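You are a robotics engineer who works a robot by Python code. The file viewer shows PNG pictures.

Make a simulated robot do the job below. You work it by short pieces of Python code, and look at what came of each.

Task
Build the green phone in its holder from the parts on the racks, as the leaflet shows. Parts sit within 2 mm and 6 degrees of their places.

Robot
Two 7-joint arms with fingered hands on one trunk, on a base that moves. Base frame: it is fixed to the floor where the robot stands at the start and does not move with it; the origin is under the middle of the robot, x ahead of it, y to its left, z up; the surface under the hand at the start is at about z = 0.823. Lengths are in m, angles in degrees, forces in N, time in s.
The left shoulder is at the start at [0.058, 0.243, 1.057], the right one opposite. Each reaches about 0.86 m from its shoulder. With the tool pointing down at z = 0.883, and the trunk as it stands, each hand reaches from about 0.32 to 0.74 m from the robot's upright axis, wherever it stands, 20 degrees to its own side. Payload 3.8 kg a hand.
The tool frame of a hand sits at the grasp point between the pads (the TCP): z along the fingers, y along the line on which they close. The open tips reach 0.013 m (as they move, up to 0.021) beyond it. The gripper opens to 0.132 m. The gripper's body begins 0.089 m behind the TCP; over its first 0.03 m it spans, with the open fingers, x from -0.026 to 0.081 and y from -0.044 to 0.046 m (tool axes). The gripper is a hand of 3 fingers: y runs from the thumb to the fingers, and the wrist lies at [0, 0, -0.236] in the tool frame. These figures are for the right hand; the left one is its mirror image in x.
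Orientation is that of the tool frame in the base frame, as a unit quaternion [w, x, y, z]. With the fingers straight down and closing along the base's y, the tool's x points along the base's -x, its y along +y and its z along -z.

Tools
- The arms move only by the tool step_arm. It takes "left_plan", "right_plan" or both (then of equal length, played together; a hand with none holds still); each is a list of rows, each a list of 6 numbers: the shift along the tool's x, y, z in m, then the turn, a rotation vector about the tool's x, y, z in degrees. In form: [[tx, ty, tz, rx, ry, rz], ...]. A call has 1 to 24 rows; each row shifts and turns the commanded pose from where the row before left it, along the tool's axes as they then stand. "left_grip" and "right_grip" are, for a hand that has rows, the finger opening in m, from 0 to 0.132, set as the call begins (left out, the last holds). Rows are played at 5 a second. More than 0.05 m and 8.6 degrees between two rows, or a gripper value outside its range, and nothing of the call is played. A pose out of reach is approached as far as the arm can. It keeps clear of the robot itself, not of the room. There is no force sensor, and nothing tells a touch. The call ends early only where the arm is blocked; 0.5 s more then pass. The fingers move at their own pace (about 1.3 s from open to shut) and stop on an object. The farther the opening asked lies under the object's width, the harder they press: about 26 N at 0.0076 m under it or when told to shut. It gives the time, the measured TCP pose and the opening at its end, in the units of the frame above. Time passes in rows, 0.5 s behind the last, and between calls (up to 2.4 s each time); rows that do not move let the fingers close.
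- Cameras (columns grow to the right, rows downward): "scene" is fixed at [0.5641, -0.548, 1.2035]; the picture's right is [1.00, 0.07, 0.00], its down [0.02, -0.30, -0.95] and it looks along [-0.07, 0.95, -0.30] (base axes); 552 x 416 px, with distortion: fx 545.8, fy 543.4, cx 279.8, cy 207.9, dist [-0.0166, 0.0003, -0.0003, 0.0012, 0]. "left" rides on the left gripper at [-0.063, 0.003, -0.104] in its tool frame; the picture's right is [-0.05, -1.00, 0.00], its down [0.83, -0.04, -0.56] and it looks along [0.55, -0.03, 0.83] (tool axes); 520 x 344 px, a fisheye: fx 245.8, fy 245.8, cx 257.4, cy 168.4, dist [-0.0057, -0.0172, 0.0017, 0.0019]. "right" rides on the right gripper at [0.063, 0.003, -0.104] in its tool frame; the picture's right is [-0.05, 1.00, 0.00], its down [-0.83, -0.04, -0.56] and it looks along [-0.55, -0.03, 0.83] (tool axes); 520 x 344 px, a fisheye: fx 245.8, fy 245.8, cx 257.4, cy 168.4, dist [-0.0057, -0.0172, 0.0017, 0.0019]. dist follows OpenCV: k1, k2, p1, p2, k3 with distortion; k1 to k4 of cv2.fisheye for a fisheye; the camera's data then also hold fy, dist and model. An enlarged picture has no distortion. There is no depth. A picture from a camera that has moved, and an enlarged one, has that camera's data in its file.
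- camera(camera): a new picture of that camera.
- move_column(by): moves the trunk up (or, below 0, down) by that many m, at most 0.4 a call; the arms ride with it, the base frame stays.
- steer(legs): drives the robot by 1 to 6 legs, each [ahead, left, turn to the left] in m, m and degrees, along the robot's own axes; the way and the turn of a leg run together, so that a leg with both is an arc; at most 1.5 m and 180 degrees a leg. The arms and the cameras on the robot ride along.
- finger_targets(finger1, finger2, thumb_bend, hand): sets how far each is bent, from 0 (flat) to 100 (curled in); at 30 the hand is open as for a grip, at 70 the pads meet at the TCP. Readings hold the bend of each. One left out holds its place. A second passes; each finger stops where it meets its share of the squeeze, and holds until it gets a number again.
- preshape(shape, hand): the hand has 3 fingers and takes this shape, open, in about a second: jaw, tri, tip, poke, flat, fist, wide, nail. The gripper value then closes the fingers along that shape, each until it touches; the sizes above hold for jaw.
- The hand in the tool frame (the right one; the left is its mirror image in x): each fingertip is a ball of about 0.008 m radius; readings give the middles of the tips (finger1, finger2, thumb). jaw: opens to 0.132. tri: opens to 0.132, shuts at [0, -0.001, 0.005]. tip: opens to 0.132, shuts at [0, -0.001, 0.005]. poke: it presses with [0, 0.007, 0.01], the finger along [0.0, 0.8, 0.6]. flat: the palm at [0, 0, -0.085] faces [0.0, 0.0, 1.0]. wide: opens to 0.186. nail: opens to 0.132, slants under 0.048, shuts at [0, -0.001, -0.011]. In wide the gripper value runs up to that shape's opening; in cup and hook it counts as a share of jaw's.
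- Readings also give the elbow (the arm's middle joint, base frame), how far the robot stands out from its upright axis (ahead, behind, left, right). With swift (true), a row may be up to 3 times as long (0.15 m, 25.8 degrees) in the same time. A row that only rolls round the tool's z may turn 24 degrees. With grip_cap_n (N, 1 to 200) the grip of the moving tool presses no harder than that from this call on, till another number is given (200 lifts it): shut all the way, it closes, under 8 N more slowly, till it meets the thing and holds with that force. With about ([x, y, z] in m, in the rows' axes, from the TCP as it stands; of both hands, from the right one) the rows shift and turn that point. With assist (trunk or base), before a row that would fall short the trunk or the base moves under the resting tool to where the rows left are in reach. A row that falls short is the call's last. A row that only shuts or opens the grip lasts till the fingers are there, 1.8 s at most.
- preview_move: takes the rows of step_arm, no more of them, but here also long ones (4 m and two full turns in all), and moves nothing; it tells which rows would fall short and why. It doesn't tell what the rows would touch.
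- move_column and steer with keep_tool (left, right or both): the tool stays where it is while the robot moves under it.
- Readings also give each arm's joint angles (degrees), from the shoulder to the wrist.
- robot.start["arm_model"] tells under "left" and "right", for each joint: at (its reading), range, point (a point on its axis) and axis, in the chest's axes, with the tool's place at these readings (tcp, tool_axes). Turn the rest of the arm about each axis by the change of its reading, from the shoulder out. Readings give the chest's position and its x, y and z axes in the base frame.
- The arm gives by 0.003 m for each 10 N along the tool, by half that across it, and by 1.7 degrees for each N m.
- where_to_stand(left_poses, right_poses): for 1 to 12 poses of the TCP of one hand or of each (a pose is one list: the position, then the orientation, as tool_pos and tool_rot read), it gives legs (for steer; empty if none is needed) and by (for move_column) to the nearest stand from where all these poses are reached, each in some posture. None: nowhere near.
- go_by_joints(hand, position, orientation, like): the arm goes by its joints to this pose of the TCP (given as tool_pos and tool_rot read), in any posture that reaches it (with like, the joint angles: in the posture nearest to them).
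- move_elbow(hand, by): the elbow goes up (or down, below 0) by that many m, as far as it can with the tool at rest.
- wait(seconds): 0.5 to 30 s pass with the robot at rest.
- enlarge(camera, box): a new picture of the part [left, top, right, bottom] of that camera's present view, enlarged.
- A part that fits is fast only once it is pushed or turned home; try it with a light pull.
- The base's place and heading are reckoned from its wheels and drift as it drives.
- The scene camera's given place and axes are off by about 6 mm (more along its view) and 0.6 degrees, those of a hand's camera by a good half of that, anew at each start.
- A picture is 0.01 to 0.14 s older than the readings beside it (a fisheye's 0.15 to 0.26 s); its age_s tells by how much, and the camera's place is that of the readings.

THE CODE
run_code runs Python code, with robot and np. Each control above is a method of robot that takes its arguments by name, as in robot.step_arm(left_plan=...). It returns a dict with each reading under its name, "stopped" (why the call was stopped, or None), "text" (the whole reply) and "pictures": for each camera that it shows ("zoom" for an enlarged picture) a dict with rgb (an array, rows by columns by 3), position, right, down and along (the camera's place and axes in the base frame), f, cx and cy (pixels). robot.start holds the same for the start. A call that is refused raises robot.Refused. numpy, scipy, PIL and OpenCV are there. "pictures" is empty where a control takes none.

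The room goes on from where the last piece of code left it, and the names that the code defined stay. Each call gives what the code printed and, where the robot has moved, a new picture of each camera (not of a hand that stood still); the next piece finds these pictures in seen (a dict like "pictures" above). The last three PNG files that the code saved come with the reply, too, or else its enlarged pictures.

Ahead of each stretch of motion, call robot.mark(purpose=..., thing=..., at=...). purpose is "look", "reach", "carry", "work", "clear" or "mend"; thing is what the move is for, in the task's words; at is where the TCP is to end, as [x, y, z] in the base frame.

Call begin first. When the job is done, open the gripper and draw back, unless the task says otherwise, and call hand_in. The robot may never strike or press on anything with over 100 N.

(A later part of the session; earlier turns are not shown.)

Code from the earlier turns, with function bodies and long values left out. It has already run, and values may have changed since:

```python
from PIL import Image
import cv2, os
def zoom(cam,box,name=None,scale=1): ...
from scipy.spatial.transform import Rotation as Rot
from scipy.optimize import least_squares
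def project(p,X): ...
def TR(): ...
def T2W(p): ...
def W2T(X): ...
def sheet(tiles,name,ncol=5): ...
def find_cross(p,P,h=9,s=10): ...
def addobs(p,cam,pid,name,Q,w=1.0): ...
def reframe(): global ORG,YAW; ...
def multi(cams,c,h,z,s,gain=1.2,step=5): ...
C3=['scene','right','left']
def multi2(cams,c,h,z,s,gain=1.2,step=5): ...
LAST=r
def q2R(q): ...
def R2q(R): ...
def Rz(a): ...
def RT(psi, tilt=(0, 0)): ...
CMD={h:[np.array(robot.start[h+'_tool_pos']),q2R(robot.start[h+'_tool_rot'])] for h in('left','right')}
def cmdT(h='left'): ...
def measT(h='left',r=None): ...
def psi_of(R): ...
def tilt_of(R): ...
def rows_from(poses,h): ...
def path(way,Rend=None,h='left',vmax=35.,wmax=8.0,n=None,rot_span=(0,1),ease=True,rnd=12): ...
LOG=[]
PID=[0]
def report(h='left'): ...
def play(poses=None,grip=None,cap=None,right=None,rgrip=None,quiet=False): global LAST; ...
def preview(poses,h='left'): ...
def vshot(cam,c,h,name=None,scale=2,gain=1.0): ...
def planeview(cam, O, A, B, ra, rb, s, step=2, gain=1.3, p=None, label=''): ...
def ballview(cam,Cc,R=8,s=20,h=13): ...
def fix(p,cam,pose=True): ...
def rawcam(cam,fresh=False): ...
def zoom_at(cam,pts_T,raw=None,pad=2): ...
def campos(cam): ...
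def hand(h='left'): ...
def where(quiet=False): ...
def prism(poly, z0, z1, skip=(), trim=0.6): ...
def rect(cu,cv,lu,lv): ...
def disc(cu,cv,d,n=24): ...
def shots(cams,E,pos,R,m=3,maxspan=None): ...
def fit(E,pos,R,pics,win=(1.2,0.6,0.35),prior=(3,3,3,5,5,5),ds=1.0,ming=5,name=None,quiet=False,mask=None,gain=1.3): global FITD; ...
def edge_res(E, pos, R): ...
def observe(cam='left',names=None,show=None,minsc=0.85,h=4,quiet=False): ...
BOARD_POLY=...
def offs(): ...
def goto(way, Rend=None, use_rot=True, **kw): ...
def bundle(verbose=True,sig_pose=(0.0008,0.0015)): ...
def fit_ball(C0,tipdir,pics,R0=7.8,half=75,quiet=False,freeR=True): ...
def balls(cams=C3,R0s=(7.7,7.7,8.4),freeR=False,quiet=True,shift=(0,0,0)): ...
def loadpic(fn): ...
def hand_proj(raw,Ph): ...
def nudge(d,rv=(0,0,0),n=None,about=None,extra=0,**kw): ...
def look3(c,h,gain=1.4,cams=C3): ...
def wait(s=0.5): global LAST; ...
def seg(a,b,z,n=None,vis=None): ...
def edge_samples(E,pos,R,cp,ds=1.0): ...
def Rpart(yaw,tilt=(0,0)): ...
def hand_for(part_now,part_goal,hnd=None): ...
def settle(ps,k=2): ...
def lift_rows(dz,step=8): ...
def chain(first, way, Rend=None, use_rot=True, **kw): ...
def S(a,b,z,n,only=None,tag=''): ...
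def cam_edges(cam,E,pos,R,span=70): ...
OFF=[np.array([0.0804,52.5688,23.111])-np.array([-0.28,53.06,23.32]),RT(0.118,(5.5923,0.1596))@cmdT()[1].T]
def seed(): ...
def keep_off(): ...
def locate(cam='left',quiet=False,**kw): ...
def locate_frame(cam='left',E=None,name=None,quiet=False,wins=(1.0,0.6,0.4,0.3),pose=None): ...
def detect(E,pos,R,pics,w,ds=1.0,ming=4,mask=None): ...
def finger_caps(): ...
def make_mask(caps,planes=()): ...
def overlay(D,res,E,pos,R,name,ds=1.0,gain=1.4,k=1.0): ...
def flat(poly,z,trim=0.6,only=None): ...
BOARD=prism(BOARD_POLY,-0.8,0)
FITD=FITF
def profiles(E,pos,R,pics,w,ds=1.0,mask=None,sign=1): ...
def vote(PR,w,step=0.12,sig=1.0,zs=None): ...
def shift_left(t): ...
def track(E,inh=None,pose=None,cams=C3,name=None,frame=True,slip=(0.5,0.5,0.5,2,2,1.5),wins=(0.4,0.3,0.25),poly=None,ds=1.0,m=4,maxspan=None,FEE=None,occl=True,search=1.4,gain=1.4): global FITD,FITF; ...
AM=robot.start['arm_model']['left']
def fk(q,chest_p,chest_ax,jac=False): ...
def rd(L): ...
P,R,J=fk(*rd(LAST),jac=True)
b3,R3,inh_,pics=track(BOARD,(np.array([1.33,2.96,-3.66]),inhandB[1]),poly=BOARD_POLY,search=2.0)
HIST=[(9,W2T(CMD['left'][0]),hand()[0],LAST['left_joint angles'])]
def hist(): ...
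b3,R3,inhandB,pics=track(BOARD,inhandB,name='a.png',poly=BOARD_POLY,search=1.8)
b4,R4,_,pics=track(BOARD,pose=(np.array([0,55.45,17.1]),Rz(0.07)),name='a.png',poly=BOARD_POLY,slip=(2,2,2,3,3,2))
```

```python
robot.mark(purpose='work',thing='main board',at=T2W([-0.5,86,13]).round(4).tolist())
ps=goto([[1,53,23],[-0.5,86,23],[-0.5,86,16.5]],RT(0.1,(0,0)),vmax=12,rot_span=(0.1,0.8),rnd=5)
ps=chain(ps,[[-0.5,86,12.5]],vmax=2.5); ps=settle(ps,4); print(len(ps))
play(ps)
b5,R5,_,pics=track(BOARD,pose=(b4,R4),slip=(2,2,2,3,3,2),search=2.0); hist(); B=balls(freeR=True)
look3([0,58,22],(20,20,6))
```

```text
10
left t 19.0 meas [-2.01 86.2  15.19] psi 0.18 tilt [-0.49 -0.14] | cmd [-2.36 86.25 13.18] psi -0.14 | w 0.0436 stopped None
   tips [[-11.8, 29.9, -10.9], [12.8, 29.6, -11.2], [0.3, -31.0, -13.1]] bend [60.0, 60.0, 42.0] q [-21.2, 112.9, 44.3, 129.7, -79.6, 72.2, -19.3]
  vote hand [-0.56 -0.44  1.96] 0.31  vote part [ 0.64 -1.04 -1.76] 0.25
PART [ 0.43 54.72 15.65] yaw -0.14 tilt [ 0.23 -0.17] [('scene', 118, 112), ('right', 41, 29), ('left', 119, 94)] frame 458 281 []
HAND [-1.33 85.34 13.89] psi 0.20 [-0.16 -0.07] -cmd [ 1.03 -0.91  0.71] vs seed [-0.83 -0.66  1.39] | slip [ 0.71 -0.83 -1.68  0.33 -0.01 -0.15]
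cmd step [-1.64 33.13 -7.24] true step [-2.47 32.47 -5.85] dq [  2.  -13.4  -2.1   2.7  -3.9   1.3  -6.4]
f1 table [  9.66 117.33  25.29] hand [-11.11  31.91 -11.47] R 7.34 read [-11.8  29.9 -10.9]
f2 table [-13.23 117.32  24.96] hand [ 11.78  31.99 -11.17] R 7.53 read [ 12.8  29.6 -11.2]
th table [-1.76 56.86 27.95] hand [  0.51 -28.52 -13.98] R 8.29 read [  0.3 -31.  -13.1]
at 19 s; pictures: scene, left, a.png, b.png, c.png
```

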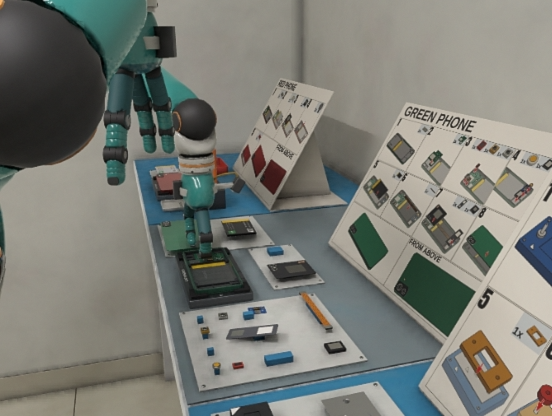

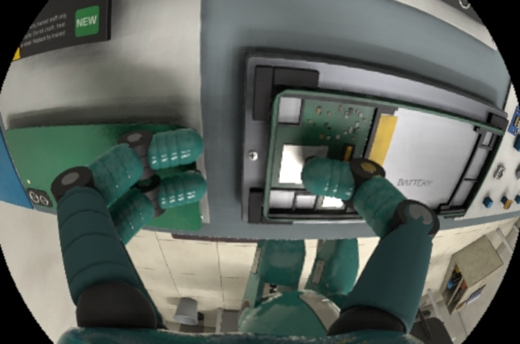

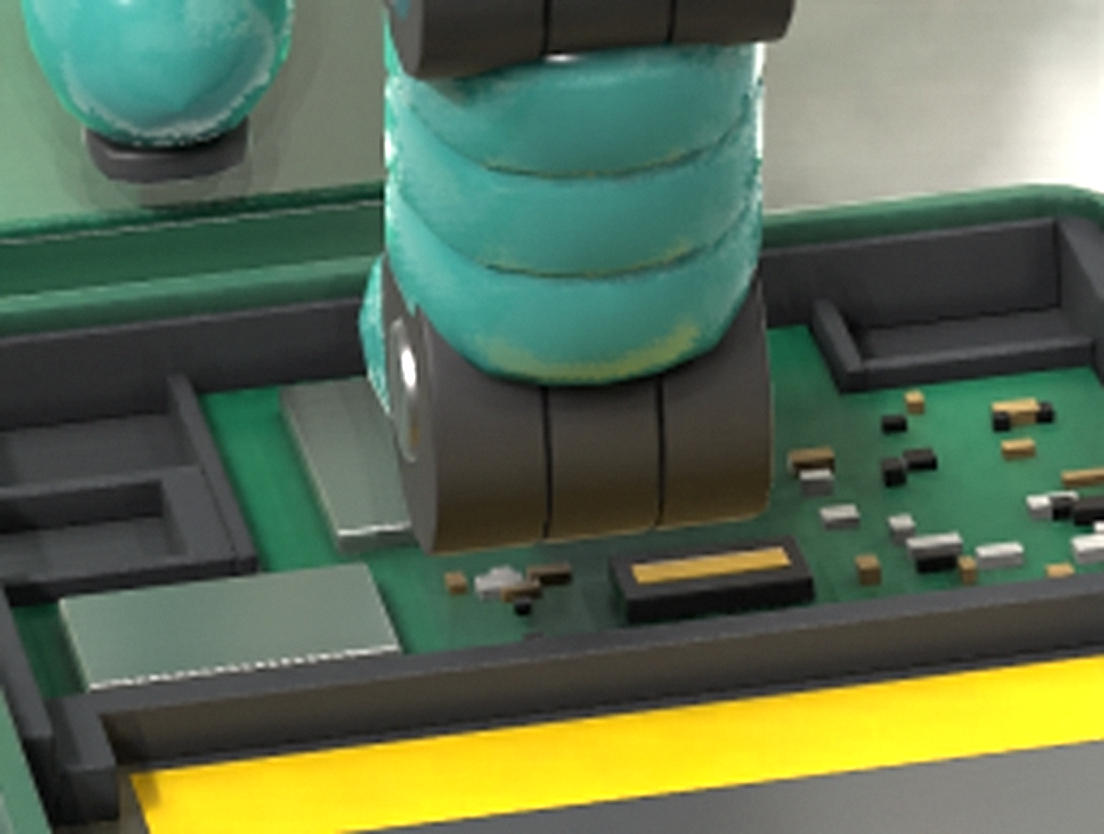

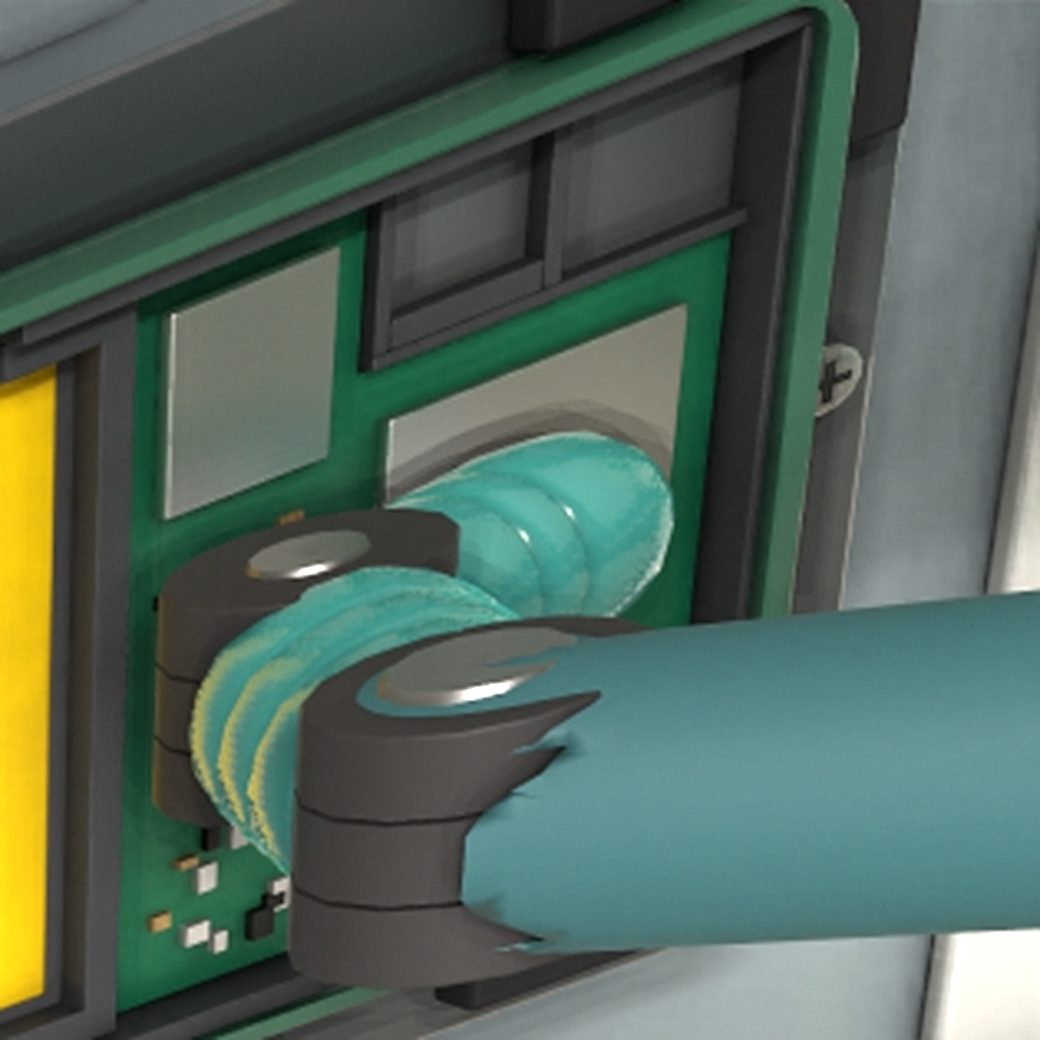

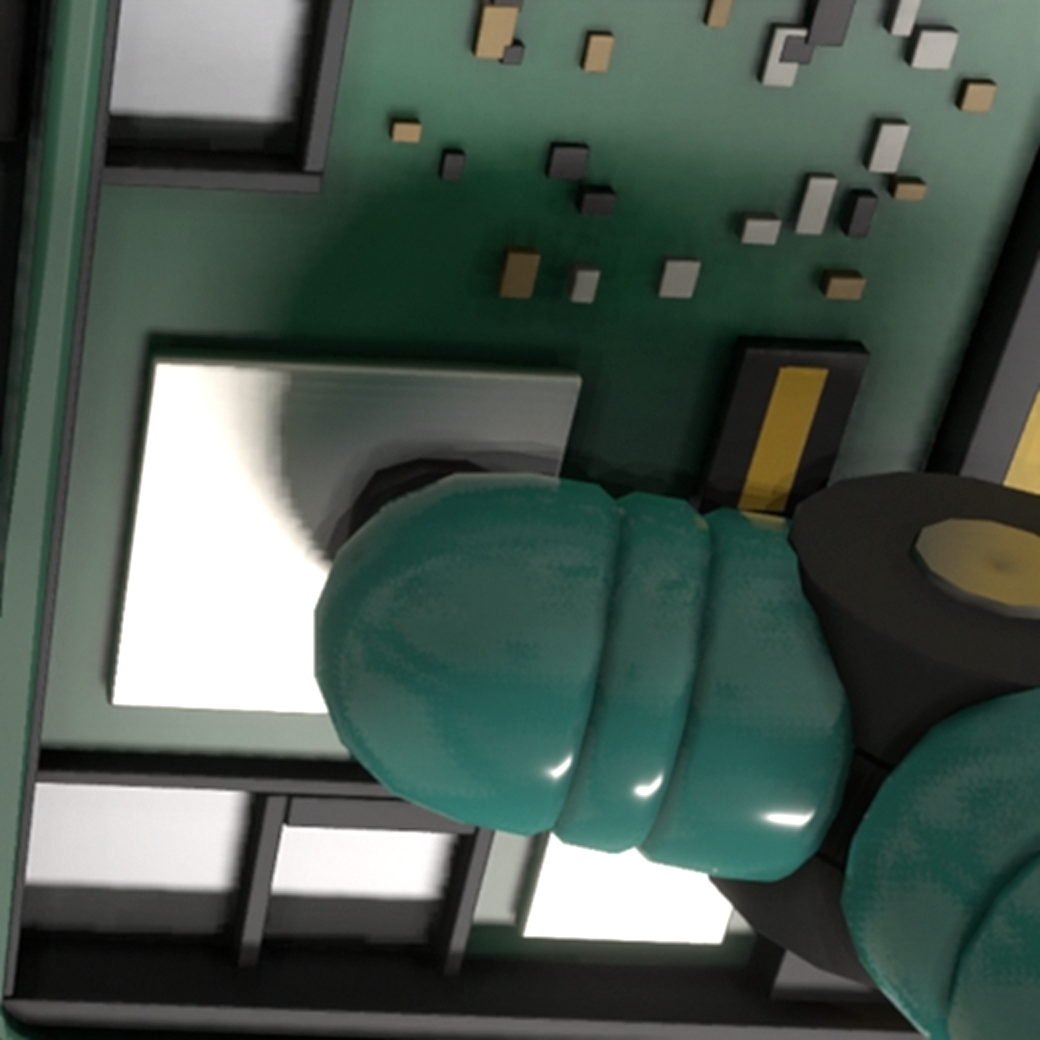

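```python
OFF[0]=hand()[0]-cmdT()[0]+np.array([0,-0.3,2.2])
nudge([0,0,-4],n=2,extra=4)
observe('left',show='c.png',minsc=0.7)
_=track([],pose=(np.zeros(3),np.eye(3)),cams=['left','right'],search=2.0); hist()
T=[planeview(c,[0,0,18.5],[1,0,0],[0,-1,0],(-36,-14),(-82,-47),18,step=2,gain=g) for c,g in zip(C3,(2.2,2.0,1.5))]; sheet(T,'a.png',3)
T=[planeview(c,[0,0,18.5],[1,0,0],[0,-1,0],(14,36),(-82,-62),18,step=2,gain=g) for c,g in zip(C3,(2.2,2.0,1.5))]
T+=[planeview(c,[0,0,19.0],[1,0,0],[0,-1,0],(-6,16),(-50,-32),18,step=2,gain=g) for c,g in zip(C3,(1.6,1.6,1.3))]; sheet(T,'b.png',3); print(campos('left'))
```

```text
left t 20.3 meas [-0.39 85.38 14.89] psi 0.15 tilt [-0.96 -0.17] | cmd [-2.36 86.25  9.18] psi -0.14 | w 0.0445 stopped None
   tips [[-11.8, 29.9, -10.9], [12.8, 29.6, -11.2], [0.3, -31.0, -13.1]] bend [60.0, 60.0, 42.0] q [-21.2, 112.6, 44.1, 129.7, -79.7, 71.7, -19.7]
left [('h2', [-2.06, -1.3])]
  vote hand [-0.08 -0.68  0.4 ] 0.24PART [0. 0. 0.] yaw 0.00 tilt [0. 0.] [] frame 365 240 ['h2']
HAND [-1.13 84.83 13.29] psi -0.11 [ 0.07 -0.16] -cmd [ 1.23 -1.42  4.11] vs seed [ 0.2  -0.21  1.2 ] | slip [0. 0. 0. 0. 0. 0.]
cmd step [ 0.  0. -4.] true step [ 0.2  -0.51 -0.6 ] dq [ 0.  -0.3 -0.2  0.  -0.1 -0.5 -0.4]
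[ 61.6804  88.0854 117.8761]
at 20 s; pictures: scene, c.png, a.png, b.png
```

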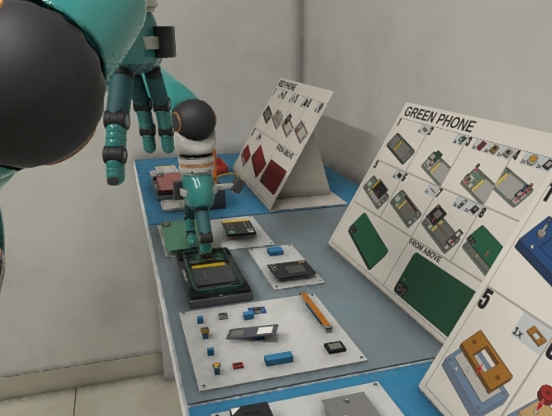

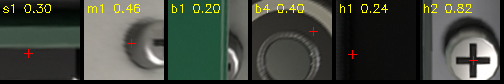

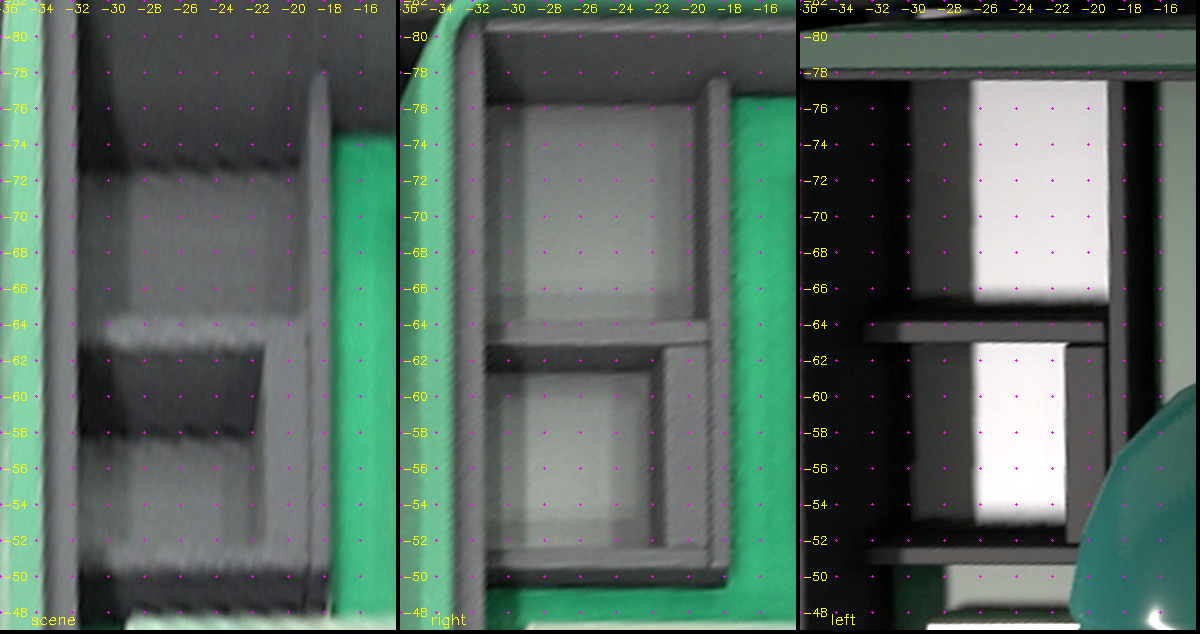

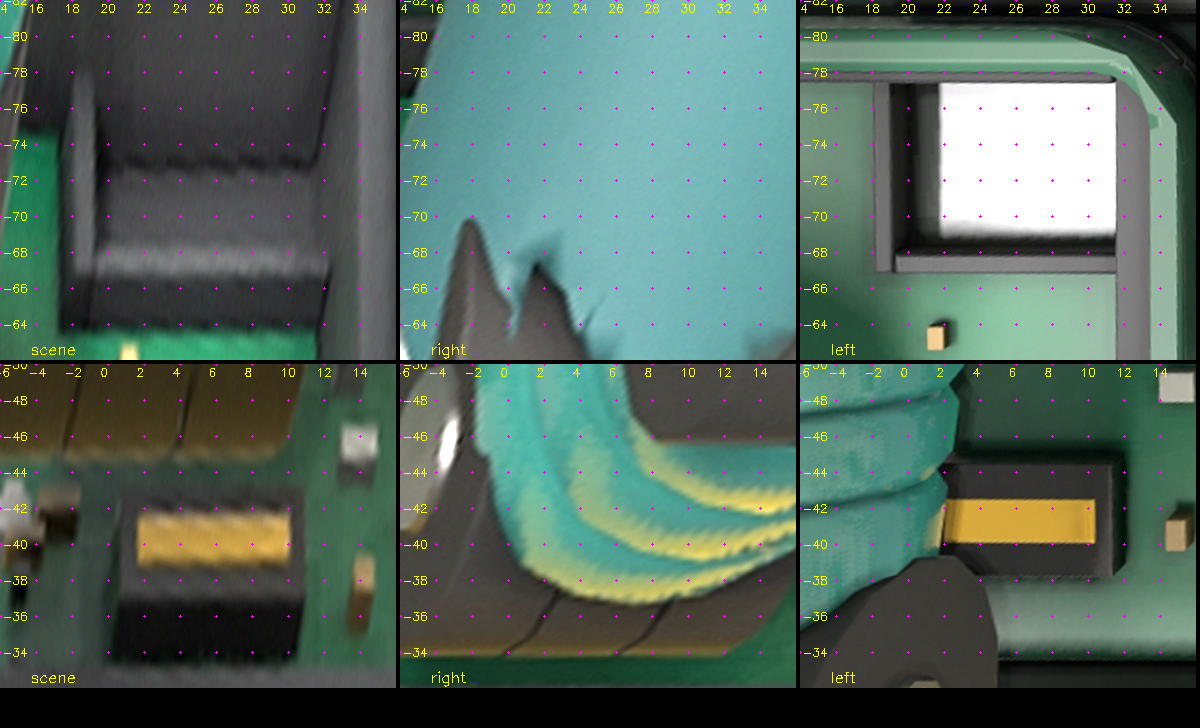

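```python
def ring(d,z,n=20,cu=0,cv=0): return flat(disc(cu,cv,d,n),z,trim=0.3)
def fit2(E,pos,R,cams=('scene','right'),prior=(2,2,2,.05,.05,8),name=None,m=3,res=True,ds=0.7,search=1.0,maxspan=None):
    pics=shots(cams,E,np.array(pos,float),R,m=m,maxspan=maxspan); pos=np.array(pos,float)
    if search: t,sc=vote(profiles(E,pos,R,pics,search,ds),search); pos=pos+t
    P,Q=fit(E,pos,R,pics,win=(0.5,0.35,0.25),prior=prior,ds=ds,ming=3)
    if res: edge_res(E[:res if res is not True else 8],P,Q) if False else None
    if name: overlay(*FITD,E,P,Q,name,ds,gain=1.2)
    return P,Q,pics
def res_by(E,P,Q,groups):
    D,res=FITD
    for gname,idx in groups.items():
        out={}
        for (q,A,U,n,ppm,I,p),r in zip(D,res):
            for i in idx:
                k=I==i
                if not k.any(): continue
                X=P+A[k]@Q.T; d=np.sum((project(q,T2W(X+0.1*Q@E[i]['n']))-project(q,T2W(X)))*n[k],1)/ppm[k]/0.1
                out.setdefault(p['cam'],[]).extend(-r[k]/d)
        print('   ',gname,{c:round(float(np.median(v)),2) for c,v in out.items()},end='')
    print()
G4={'+u':[0],'+v':[1],'-u':[2],'-v':[3]}
MOD={}; POSE={}
MOD['cam1']=prism(rect(0,0,12.7,12.7),-3.9,0,trim=1)+ring(6.7,0.9)
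MOD['cam2']=prism(rect(0,0,10.4,10.4),-3.9,0,trim=1)+ring(5.6,0.9)
MOD['ear']=prism(rect(0,0,12.4,9.1),-3.3,0,trim=1)+flat(rect(0,0,9.2,6.0),0.05)
MOD['motor']=prism(disc(0,0,10.0,20),-3.0,0,trim=0.3)+ring(6.8,0.05)
MOD['spk']=prism(rect(0,0,23.6,19.5),-4.3,0,trim=1.5)+flat(rect(0,0,16.3,12.1),0.05)
init={'cam1':((-6.7,-135.3,6.9),-5),'cam2':((-39.4,-182.2,15.8),0),'ear':((-12.6,-260,6.3),-1),'motor':((-39.4,-266.7,15.0),0),'spk':((114,-257.8,7.4),-1)}
tiles=[]
for k,(P,yw) in init.items():
    print(k); P,Q,pics=fit2(MOD[k],P,Rz(yw),prior=(2,2,2,.05,.05,8 if k!='motor' else .01)); POSE[k]=(P,Q)
    n=len(MOD[k]); res_by(MOD[k],P,Q,{**G4,'inner':list(range(4,n))} if k!='motor' else {'outer':list(range(20)),'inner':list(range(20,40))})
    overlay(*FITD,MOD[k],P,Q,'t.png',0.7,gain=1.2); im=np.array(Image.open('t.png')); h=im.shape[0]
    tiles+=[im[208-130:208+130,276-130:276+130],im[260-130:260+130,556+260-130:556+260+130]]
sheet(tiles,'a.png',4); os.remove('t.png')
```

```text
cam1
fit [  -6.74 -135.36    6.89] yaw -6.78 tilt [-0.01 -0.  ] [('scene', 68, 49), ('right', 60, 45)]
    +u {'scene': 0.01, 'right': 0.01}    +v {'scene': -0.05, 'right': 0.0}    -u {'scene': 0.03, 'right': 0.22}    -v {'scene': 0.1, 'right': 0.23}    inner {'scene': 0.14, 'right': 0.0}
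cam2
fit [ -39.74 -182.12   15.75] yaw 0.29 tilt [0.02 0.  ] [('scene', 59, 47), ('right', 68, 58)]
    +u {'scene': 0.02, 'right': -0.05}    +v {'scene': 0.09, 'right': 0.05}    -u {'scene': -0.01, 'right': 0.05}    -v {'scene': 0.09, 'right': -0.0}    inner {'scene': 0.25, 'right': -0.06}
ear
fit [ -12.81 -259.9     6.61] yaw -0.92 tilt [-0.01  0.01] [('scene', 75, 54), ('right', 77, 72)]
    +u {'scene': -0.02, 'right': -0.05}    +v {'scene': -0.34, 'right': -0.09}    -u {'scene': 0.2, 'right': 0.05}    -v {'scene': 0.07, 'right': -0.11}    inner {'scene': -0.0, 'right': -0.03}
motor
fit [ -39.61 -266.11   15.36] yaw 0.00 tilt [0. 0.] [('scene', 27, 23), ('right', 37, 33)]
    outer {'scene': 0.06, 'right': 0.0}    inner {'scene': -0.01, 'right': -0.09}
spk
fit [ 113.57 -257.62    7.5 ] yaw -1.23 tilt [0.05 0.06] [('scene', 130, 104), ('right', 154, 100)]
    +u {'scene': -0.2, 'right': -0.3}    +v {'right': -0.29}    -u {'scene': 0.08, 'right': -0.11}    -v {'scene': 0.08, 'right': -0.06}    inner {'scene': 0.02, 'right': -0.03}
at 20 s; pictures: a.png
```

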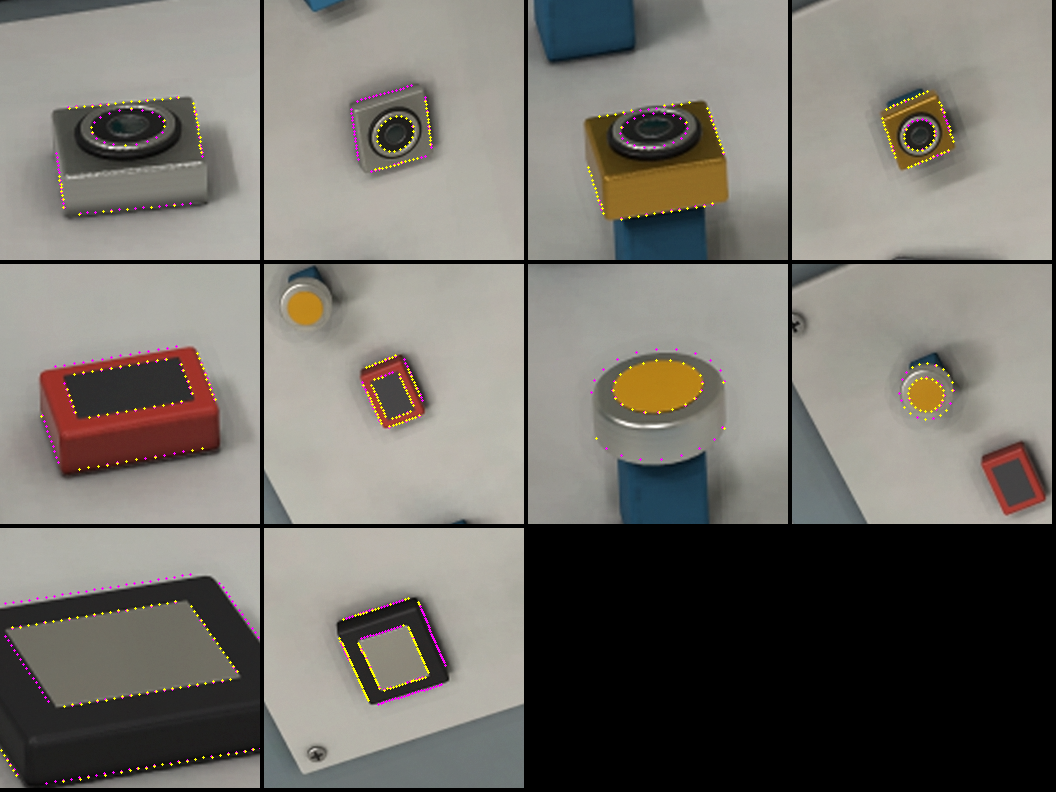

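```python
OFF[0]=np.array([1.6,-0.2,-0.3]); OFF[1]=Rot.from_rotvec(np.radians([0.15,0.1,0.2])).as_matrix()
def offs(): return OFF[0].copy(),OFF[1].copy()
def keep_off():
    p,R=hand(); c,Rc=cmdT(); OFF[0],OFF[1]=p-c,R@Rc.T
ALPHA=21.
def grip_pose(P,yaw,k=0,finger=1,overlap=1.7,yc=2.1,alpha=None):
    a=ALPHA if alpha is None else alpha
    psi=yaw+(a if finger==1 else -a)+90*k; R=RT(psi)
    xc=-5.4 if finger==1 else 6.1
    return np.array(P)+[0,0,-overlap]-R@np.array([xc,yc,-2.4]),R
gp,gR=grip_pose(POSE['cam1'][0],-6.0); print(gp,psi_of(gR))
robot.mark(purpose='reach',thing='grey camera',at=T2W(gp).round(4).tolist())
c,_=cmdT()
first=[(c+[0,0,z],cmdT()[1]) for z in(5,14,26)]
ps=settle(chain(first,[[0,80,48],gp+[0,0,42],gp+[0,0,6]],gR,vmax=35,rnd=20),5)
rp=path([[-205,-265,230]],RT(58.7-20.7),h='right',n=10); print(len(ps)); print(preview(rp,'right'))
play(ps,grip=12,right=rp); p,R=where(); locate('right')
```

```text
[ -11.4129 -138.7853    2.7948] 15.000000000000002
18
every row is in reach
right fingertips at the last pose, as now bent (base frame): [[0.225, -0.038, 1.047], [0.237, -0.018, 1.047], [0.358, -0.105, 1.048]]
left t 23.5 meas [  -9.45 -108.42   47.59] psi 10.78 tilt [-0.24 -0.09] | cmd [ -13.01 -138.59    9.09] psi 14.80 | w 0.0116 stopped None
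   tips [[-11.6, 14.4, -10.8], [12.8, 13.4, -10.2], [0.2, -14.5, -12.1]] bend [72.0, 72.0, 56.0] q [-53.5, 146.6, 89.7, 115.2, -77.0, 78.9, 14.1]
right t 23.5 meas [-204.99 -264.18  229.69] psi 38.13 tilt [ 0.15 -0.21] | cmd [-205. -265.  230.] psi 38.00 | w 0.1317 stopped None
   tips [[12.1, 74.4, 5.4], [-11.9, 74.3, 5.7], [-1.0, -75.4, 4.2]] bend [30.0, 30.0, 30.0] q [135.2, 55.8, -54.0, 125.1, 127.7, -101.8, -40.9]
left no screws seen
hand [ -11.41 -138.79    8.79] psi 15.00 tilt [-0. -0.] | minus cmd [ 1.6 -0.2 -0.3] [0.15 0.1  0.2 ]
right no screws seen
at 23 s; pictures: scene, right, left, 932_zoom.png, 933_zoom.png, 934_zoom.png
```

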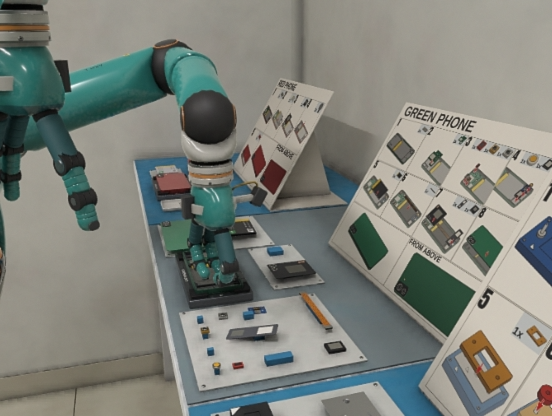

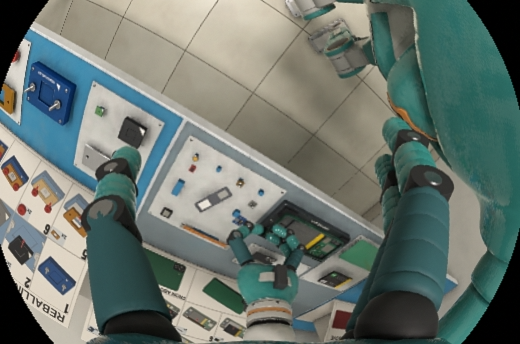

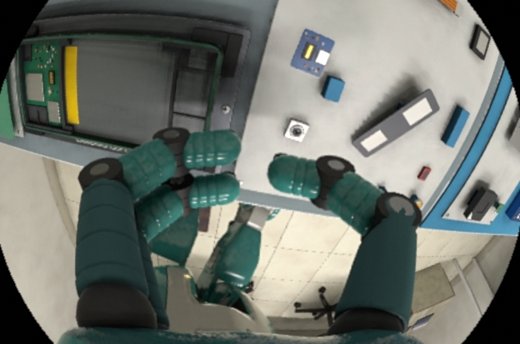

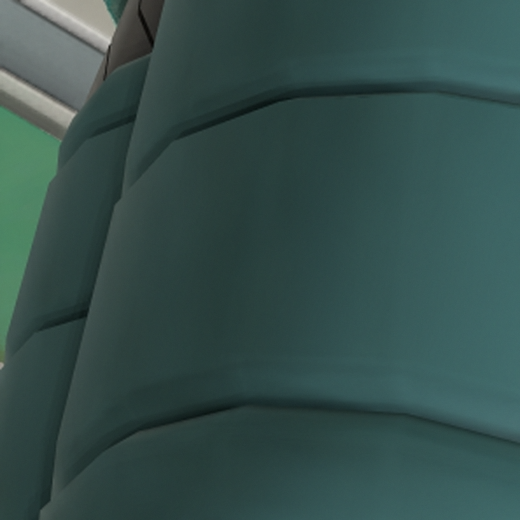

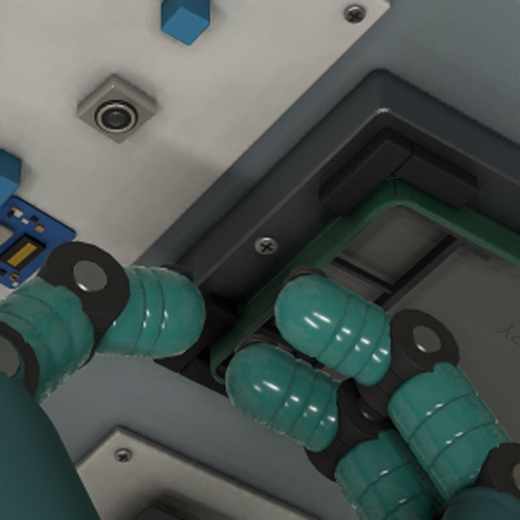

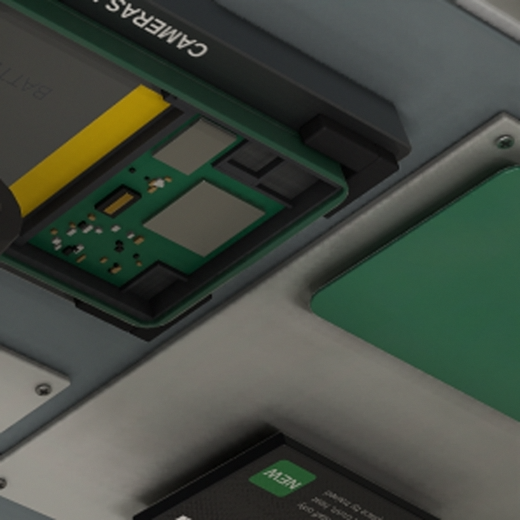

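```python
print(LAST['text'])
print(robot.preview_move(left_plan=[[0,0,0,0,0,0]])['text'])
for i,(P,Q) in enumerate(ps): print(i,P.round(1),round(psi_of(Q),1))
print(T2W(measT()[0]))
```

```text
t: 23.5
left_tool_pos: [0.4218, 0.1494, 0.8702]
left_tool_rot: [0.001, -0.271, 0.962, -0.002]
left_width: 0.0116
left_shape: nail
left_bend: [72.0, 72.0, 56.0]
left_fingertips: [[-0.0116, 0.0144, -0.0108], [0.0128, 0.0134, -0.0102], [0.0002, -0.0145, -0.0121]]
left_joint angles: [-53.5, 146.6, 89.7, 115.2, -77.0, 78.9, 14.1]
left_elbow: [0.3055, 0.4206, 1.1557]
left hand out of reach, approached as far as the arm can: row 11 (row 11: joint 2 at its end (1 is at the shoulder); short by 0.019 m and 1.0 degrees)
right_tool_pos: [0.2939, -0.0654, 1.0523]
right_tool_rot: [0.002, -0.491, 0.871, 0.001]
right_width: 0.1317
right_shape: jaw
right_bend: [30.0, 30.0, 30.0]
right_fingertips: [[0.0121, 0.0744, 0.0054], [-0.0119, 0.0743, 0.0057], [-0.001, -0.0754, 0.0042]]
right_joint angles: [135.2, 55.8, -54.0, 125.1, 127.7, -101.8, -40.9]
right_elbow: [0.3594, -0.3473, 1.2073]
left joints allow a turn about the tool's z of: [180.0, -150.0]
right joints allow a turn about the tool's z of: [230.0, -140.0]
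trunk travel left (down, up): [-0.365, 0.117]
robot x, y, heading: [-0.0022, -0.0017, 0.2]
stands out: [0.499, 0.28, 0.491, 0.416]
chest position: [0.0446, 0.0007, 1.0604]
chest axes: [[0.8827, 0.0, -0.4699], [0.0, 1.0, 0.0], [0.4699, 0.0, 0.8827]]
every row is in reach
left fingertips at the last pose, as now bent (base frame): [[0.424, 0.167, 0.88], [0.403, 0.154, 0.88], [0.429, 0.136, 0.881]]
0 [-2.4 86.3 14.2] -0.1
1 [-2.4 86.3 23.2] -0.1
2 [-2.4 86.3 35.2] -0.1
3 [-2.  75.6 46.7] 1.4
4 [-3.  52.8 47.9] 2.8
5 [-4.5 25.3 47.5] 4.3
6 [-6.1 -5.4 47. ] 5.8
7 [ -7.7 -37.6  46.6] 7.3
8 [ -9.4 -69.8  46.1] 8.8
9 [ -11.  -100.5   45.7] 10.3
10 [ -12.5 -127.8   43.9] 11.8
11 [ -13.  -138.6   25.7] 13.3
12 [ -13.  -138.6    9.1] 14.8
13 [ -13.  -138.6    9.1] 14.8
14 [ -13.  -138.6    9.1] 14.8
15 [ -13.  -138.6    9.1] 14.8
16 [ -13.  -138.6    9.1] 14.8
17 [ -13.  -138.6    9.1] 14.8
[0.4218 0.1494 0.8702]
at 23 s; pictures: scene
```

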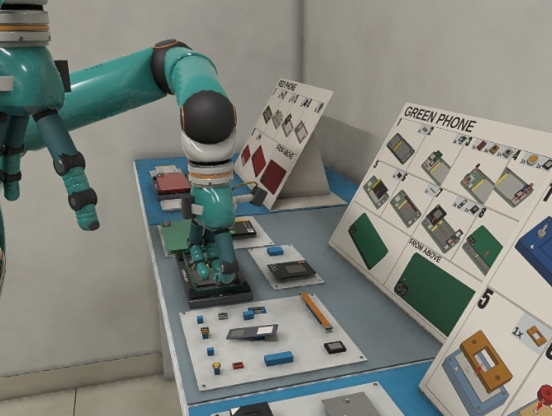

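```python
LIM=np.array(AM['range'])
def elbowT(q,chest_p,chest_ax):
    Rm=np.eye(3); t=np.zeros(3)
    for a,pn,q0,qi in list(zip(AM['axis'],AM['point'],AM['at'],q))[:3]:
        a=np.array(a)/np.linalg.norm(a); pn=np.array(pn); Ri=Rot.from_rotvec(a*np.radians(qi-q0)).as_matrix(); t=t+Rm@(pn-Ri@pn); Rm=Rm@Ri
    return W2T(np.array(chest_ax).T@(Rm@np.array(AM['point'][3])+t)+chest_p)
def ik(P,R,q0,shift,ez):
    _,cp,ca=rd(LAST); cp=cp+TR()@np.r_[shift,0]/1000
    def f(q):
        p,Rr=fk(q,cp,ca); return np.r_[p-P,np.degrees(Rot.from_matrix(Rr@R.T).as_rotvec())*5,(elbowT(q,cp,ca)[2]-ez)*0.05]
    s=least_squares(f,q0); return s.x,np.abs(s.fun[:6]).max()
keys={'camP':((-26,71,22),21),'phone':((0,0,22),0),'low':((0,-68,22),-90),'cam1':((-11,-139,3),15),'motor':((-45,-270,12),21),'ear':((-12,-260,3),-69),'spk':((114,-258,3),-90),'flex':((120,-165,10),-90),'upper':((130,-24,10),0),'batt':((90,198,12),-90),'back':((-22,200,12),-90)}
for shift in[(0,-150),(0,-200),(-30,-200)]:
    print('shift',shift)
    for k,(P,psi) in keys.items():
        q,e=ik(np.array(P,float),RT(psi),np.array([-35,125,55,110,-72,70,psi-10.]),shift,350)
        print('  ',k,q.round(0),round(e,2),'OUT' if ((q<LIM[:,0])|(q>LIM[:,1])).any() else '')
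for pid,cm,L in LOG: print(pid,W2T(L['left_elbow']).round(0),end=' ')
rawcam('right'); zoom('right',[150,0,420,170],'a.png',2); zoom('left',[130,190,400,344],'b.png',2)
```

```text
shift (0, -150)
   camP [-75.  88.  89. 129. -81.  71. -23.] 0.0 OUT
   phone [-90. 101. 108. 128. -81.  71. -32.] 0.0 OUT
   low [  -1.  116.   25.  130.  -76.   71. -110.] 0.0 
   cam1 [-40. 128.  63. 128. -80.  67.   8.] 0.0 
   motor [-46. 151.  77. 120. -77.  69.  31.] 0.0 OUT
   ear [-46. 150.  73. 116. -77.  67. -65.] 0.0 OUT
   spk [ -44.  156.   63.   88.  -64.   66. -113.] 0.0 OUT
   flex [ -44.  141.   63.   96.  -69.   68. -119.] 0.0 
   upper [-32. 124.  46.  98. -69.  68. -45.] 0.0 
   batt [ -89.   98.   93.   90.  -69.   68. -167.] 0.0 OUT
   back [ -74.   79.   79.  114.  -77.   69. -161.] 0.0 OUT
shift (0, -200)
   camP [-74.  83.  85. 125. -80.  71. -34.] 0.0 OUT
   phone [-79.  95.  94. 125. -80.  71. -42.] 0.0 OUT
   low [-279.  118.  299.  135.  -78.   71. -119.] 0.0 OUT
   cam1 [-24. 119.  45. 131. -80.  67.   1.] 0.0 
   motor [-46. 142.  75. 127. -79.  69.  29.] 0.0 
   ear [-45. 141.  71. 122. -79.  67. -68.] 0.0 
   spk [ -44.  148.   63.   94.  -67.   66. -115.] 0.0 OUT
   flex [ -42.  134.   59.   99.  -70.   68. -123.] 0.0 
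   upper [-18. 120.  29.  98. -68.  67. -52.] 0.0 
   batt [ -90.   98.   89.   82.  -65.   68. -177.] 0.0 OUT
   back [ -74.   78.   76.  106.  -75.   69. -171.] 0.0 OUT
shift (-30, -200)
   camP [-75.  88.  87. 119. -78.  71. -35.] 0.0 OUT
   phone [-85.  98. 100. 119. -79.  71. -44.] 0.0 OUT
   low [-126.  106.  143.  123.  -82.   71. -122.] 0.0 OUT
   cam1 [-30. 121.  49. 124. -78.  67.  -4.] 0.0 
   motor [-46. 142.  74. 121. -78.  69.  23.] 0.0 
   ear [-45. 142.  69. 116. -77.  67. -74.] 0.0 
   spk [ -44.  151.   60.   86.  -63.   66. -122.] 0.0 OUT
   flex [ -43.  138.   58.   91.  -66.   67. -129.] 0.0 
   upper [-30. 124.  39.  89. -64.  67. -57.] 0.0 
   batt [-114.  103.  111.   74.  -61.   67. -181.] 0.0 OUT
   back [ -75.   83.   78.  100.  -73.   68. -172.] 0.0 OUT
1 [-81. 288. 361.] 2 [-69. 267. 361.] 3 [-67. 271. 364.] 5 [-67. 268. 364.] 6 [-90. 292. 372.] 7 [-88. 290. 370.] 9 [-92. 291. 371.] 10 [-88. 289. 372.] 11 [-88. 289. 372.] 12 [-126.  349.  334.] 13 [-125.  344.  333.] 14 [-22. 186. 333.]
at 23 s; pictures: a.png, b.png
```

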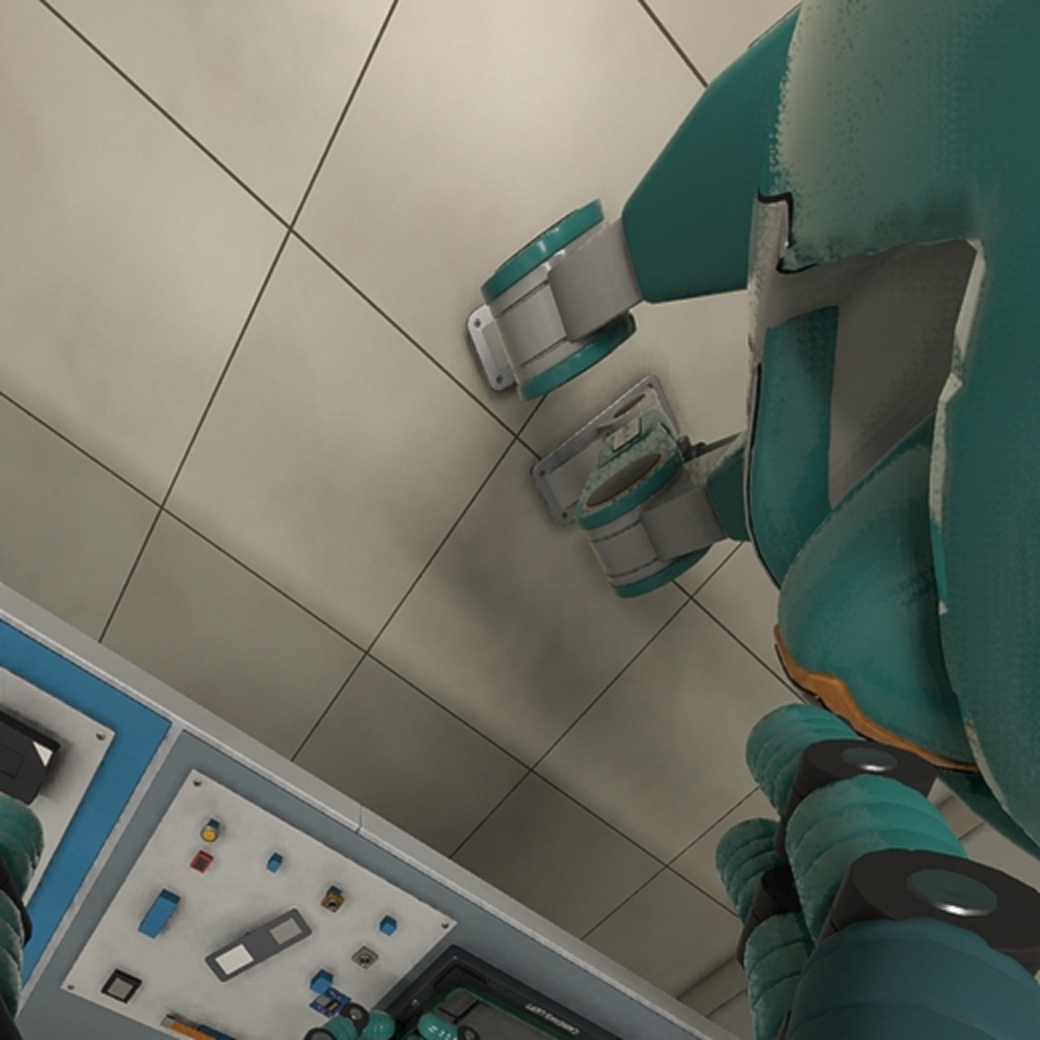

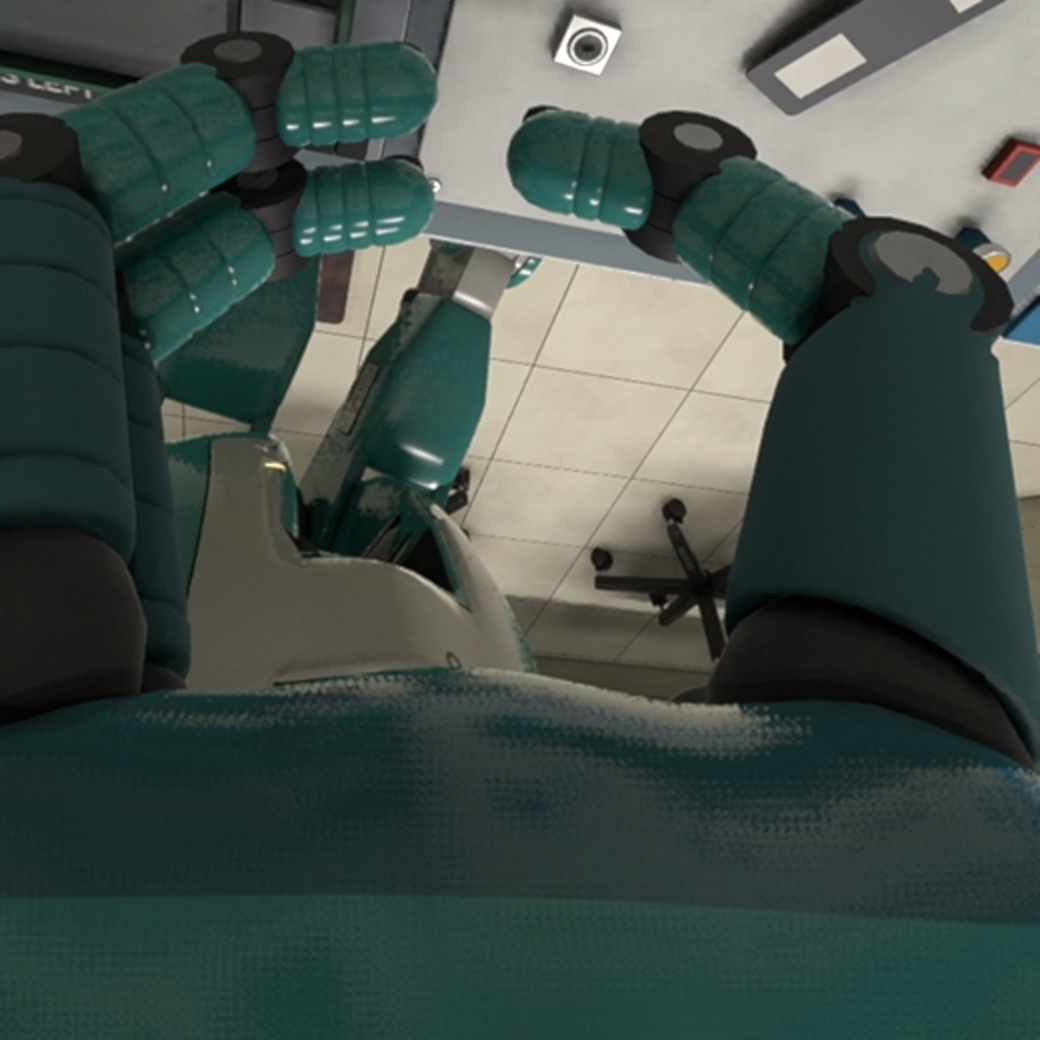

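```python
cm_true=(T2W(measT()[0]),TR()@measT()[1])
base_T=W2T([-0.0022,-0.0017,0.823])
def emul(itin,shift,turn=0):
    keep=CMD['left']; CMD['left']=list(cm_true); poses=[]
    for P,psi in itin:
        P=np.array(P,float); Q=base_T+Rz(-turn)@(P-base_T-np.r_[shift,0]); poses.append((Q,RT(psi-turn)))
    rows,_=rows_from(poses,'left'); CMD['left']=keep
    return robot.preview_move(left_plan=rows)['text'].split('left fingertips')[0].strip()
itin=[((-11,-139,5),15),((-30,70,22),21),((-45,-185,12),21),((-30,57,22),21),((-12,-260,3),-69),((26,73,22),-69),((-45,-270,12),21),((27,-68,22),21),((114,-258,3),-90),((-20,-68,22),-90),((90,198,12),-90),((0,-13,22),-90),((120,-165,10),-90),((0,-13,22),-90),((130,-24,10),0),((0,50,22),0),((-22,200,12),-90),((0,0,22),-90)]
for shift,turn in[((0,-200),0),((0,-230),0),((-40,-230),0),((-20,-120),-15),((-40,-60),-25)]:
    print(shift,turn,emul(itin,shift,turn))
```

```text
Traceback (most recent call last):
  File "code57", line 12, in <module>
    print(shift,turn,emul(itin,shift,turn))
                     ~~~~^^^^^^^^^^^^^^^^^
  File "code57", line 9, in emul
    return robot.preview_move(left_plan=rows)['text'].split('left fingertips')[0].strip()
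           ~~~~~~~~~~~~~~~~~~^^^^^^^^^^^^^^^^
Refused: row 18 goes too far
at 23 s; pictures: scene
```

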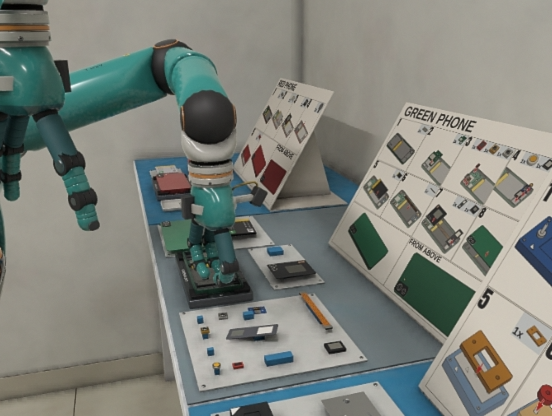

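```python
it2=itin[:2]+itin[4:]
for shift,turn in[((0,-200),0),((0,-230),0),((-40,-230),0),((-20,-120),-15),((-40,-60),-25)]:
    print(shift,turn,emul(it2,shift,turn))
```

```text
(0, -200) 0 every row is in reach
(0, -230) 0 left hand would fall short: row 9 (row 9: joint 7 at its end (1 is at the shoulder); short by 0.023 m and 0.0 degrees; another posture of the arm reaches the last pose; with assist the robot looks for a place from which the rows are in reach)
(-40, -230) 0 left hand would fall short: row 9 (row 9: joint 7 at its end (1 is at the shoulder); short by 0.042 m and 0.0 degrees; another posture of the arm reaches the last pose; with assist the robot looks for a place from which the rows are in reach)
(-20, -120) -15 every row is in reach
(-40, -60) -25 every row is in reach
at 23 s; pictures: scene
```

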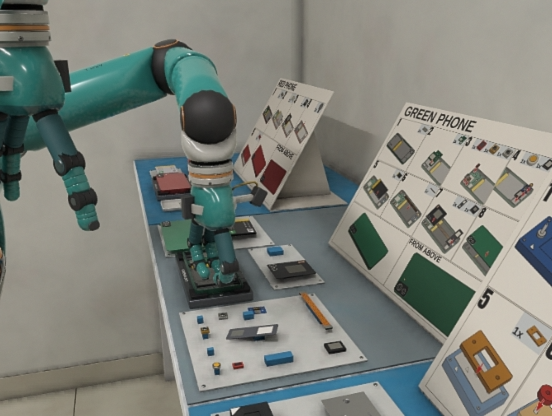

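```python
d=TR()@np.array([-10,-205,0])/1000; print(d)
robot.mark(purpose='reach',thing='grey camera',at=T2W(gp).round(4).tolist())
LAST=robot.steer(legs=[[float(d[0]),float(d[1]),0]],keep_tool='left'); PID[0]+=1
print(LAST['text'])
```

```text
[ 0.0631 -0.1953  0.    ]
t: 28.0
left_tool_pos: [0.4205, 0.1478, 0.8686]
left_tool_rot: [0.0, -0.272, 0.962, -0.002]
left_width: 0.0116
left_shape: nail
left_bend: [72.0, 72.0, 56.0]
left_fingertips: [[-0.0116, 0.0144, -0.0108], [0.0128, 0.0134, -0.0102], [0.0002, -0.0145, -0.0121]]
left_joint angles: [-51.6, 109.3, 80.6, 127.9, -78.1, 79.7, -11.2]
left_elbow: [0.1978, 0.3454, 1.1519]
right_tool_pos: [0.3568, -0.2622, 1.0518]
right_tool_rot: [0.001, -0.492, 0.871, 0.001]
right_width: 0.1317
right_shape: jaw
right_bend: [30.0, 30.0, 30.0]
right_fingertips: [[0.0121, 0.0744, 0.0054], [-0.0119, 0.0743, 0.0057], [-0.001, -0.0754, 0.0042]]
right_joint angles: [135.2, 55.8, -54.1, 125.1, 127.7, -101.8, -40.8]
right_elbow: [0.422, -0.5426, 1.2059]
trunk travel left (down, up): [-0.362, 0.12]
robot x, y, heading: [0.0621, -0.1979, 0.1]
stands out: [0.437, 0.28, 0.617, 0.416]
chest position: [0.1073, -0.196, 1.0619]
chest axes: [[0.8826, 0.0016, -0.4701], [-0.0016, 1.0, 0.0002], [0.4701, 0.0006, 0.8826]]
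at 28 s; pictures: scene, right
```

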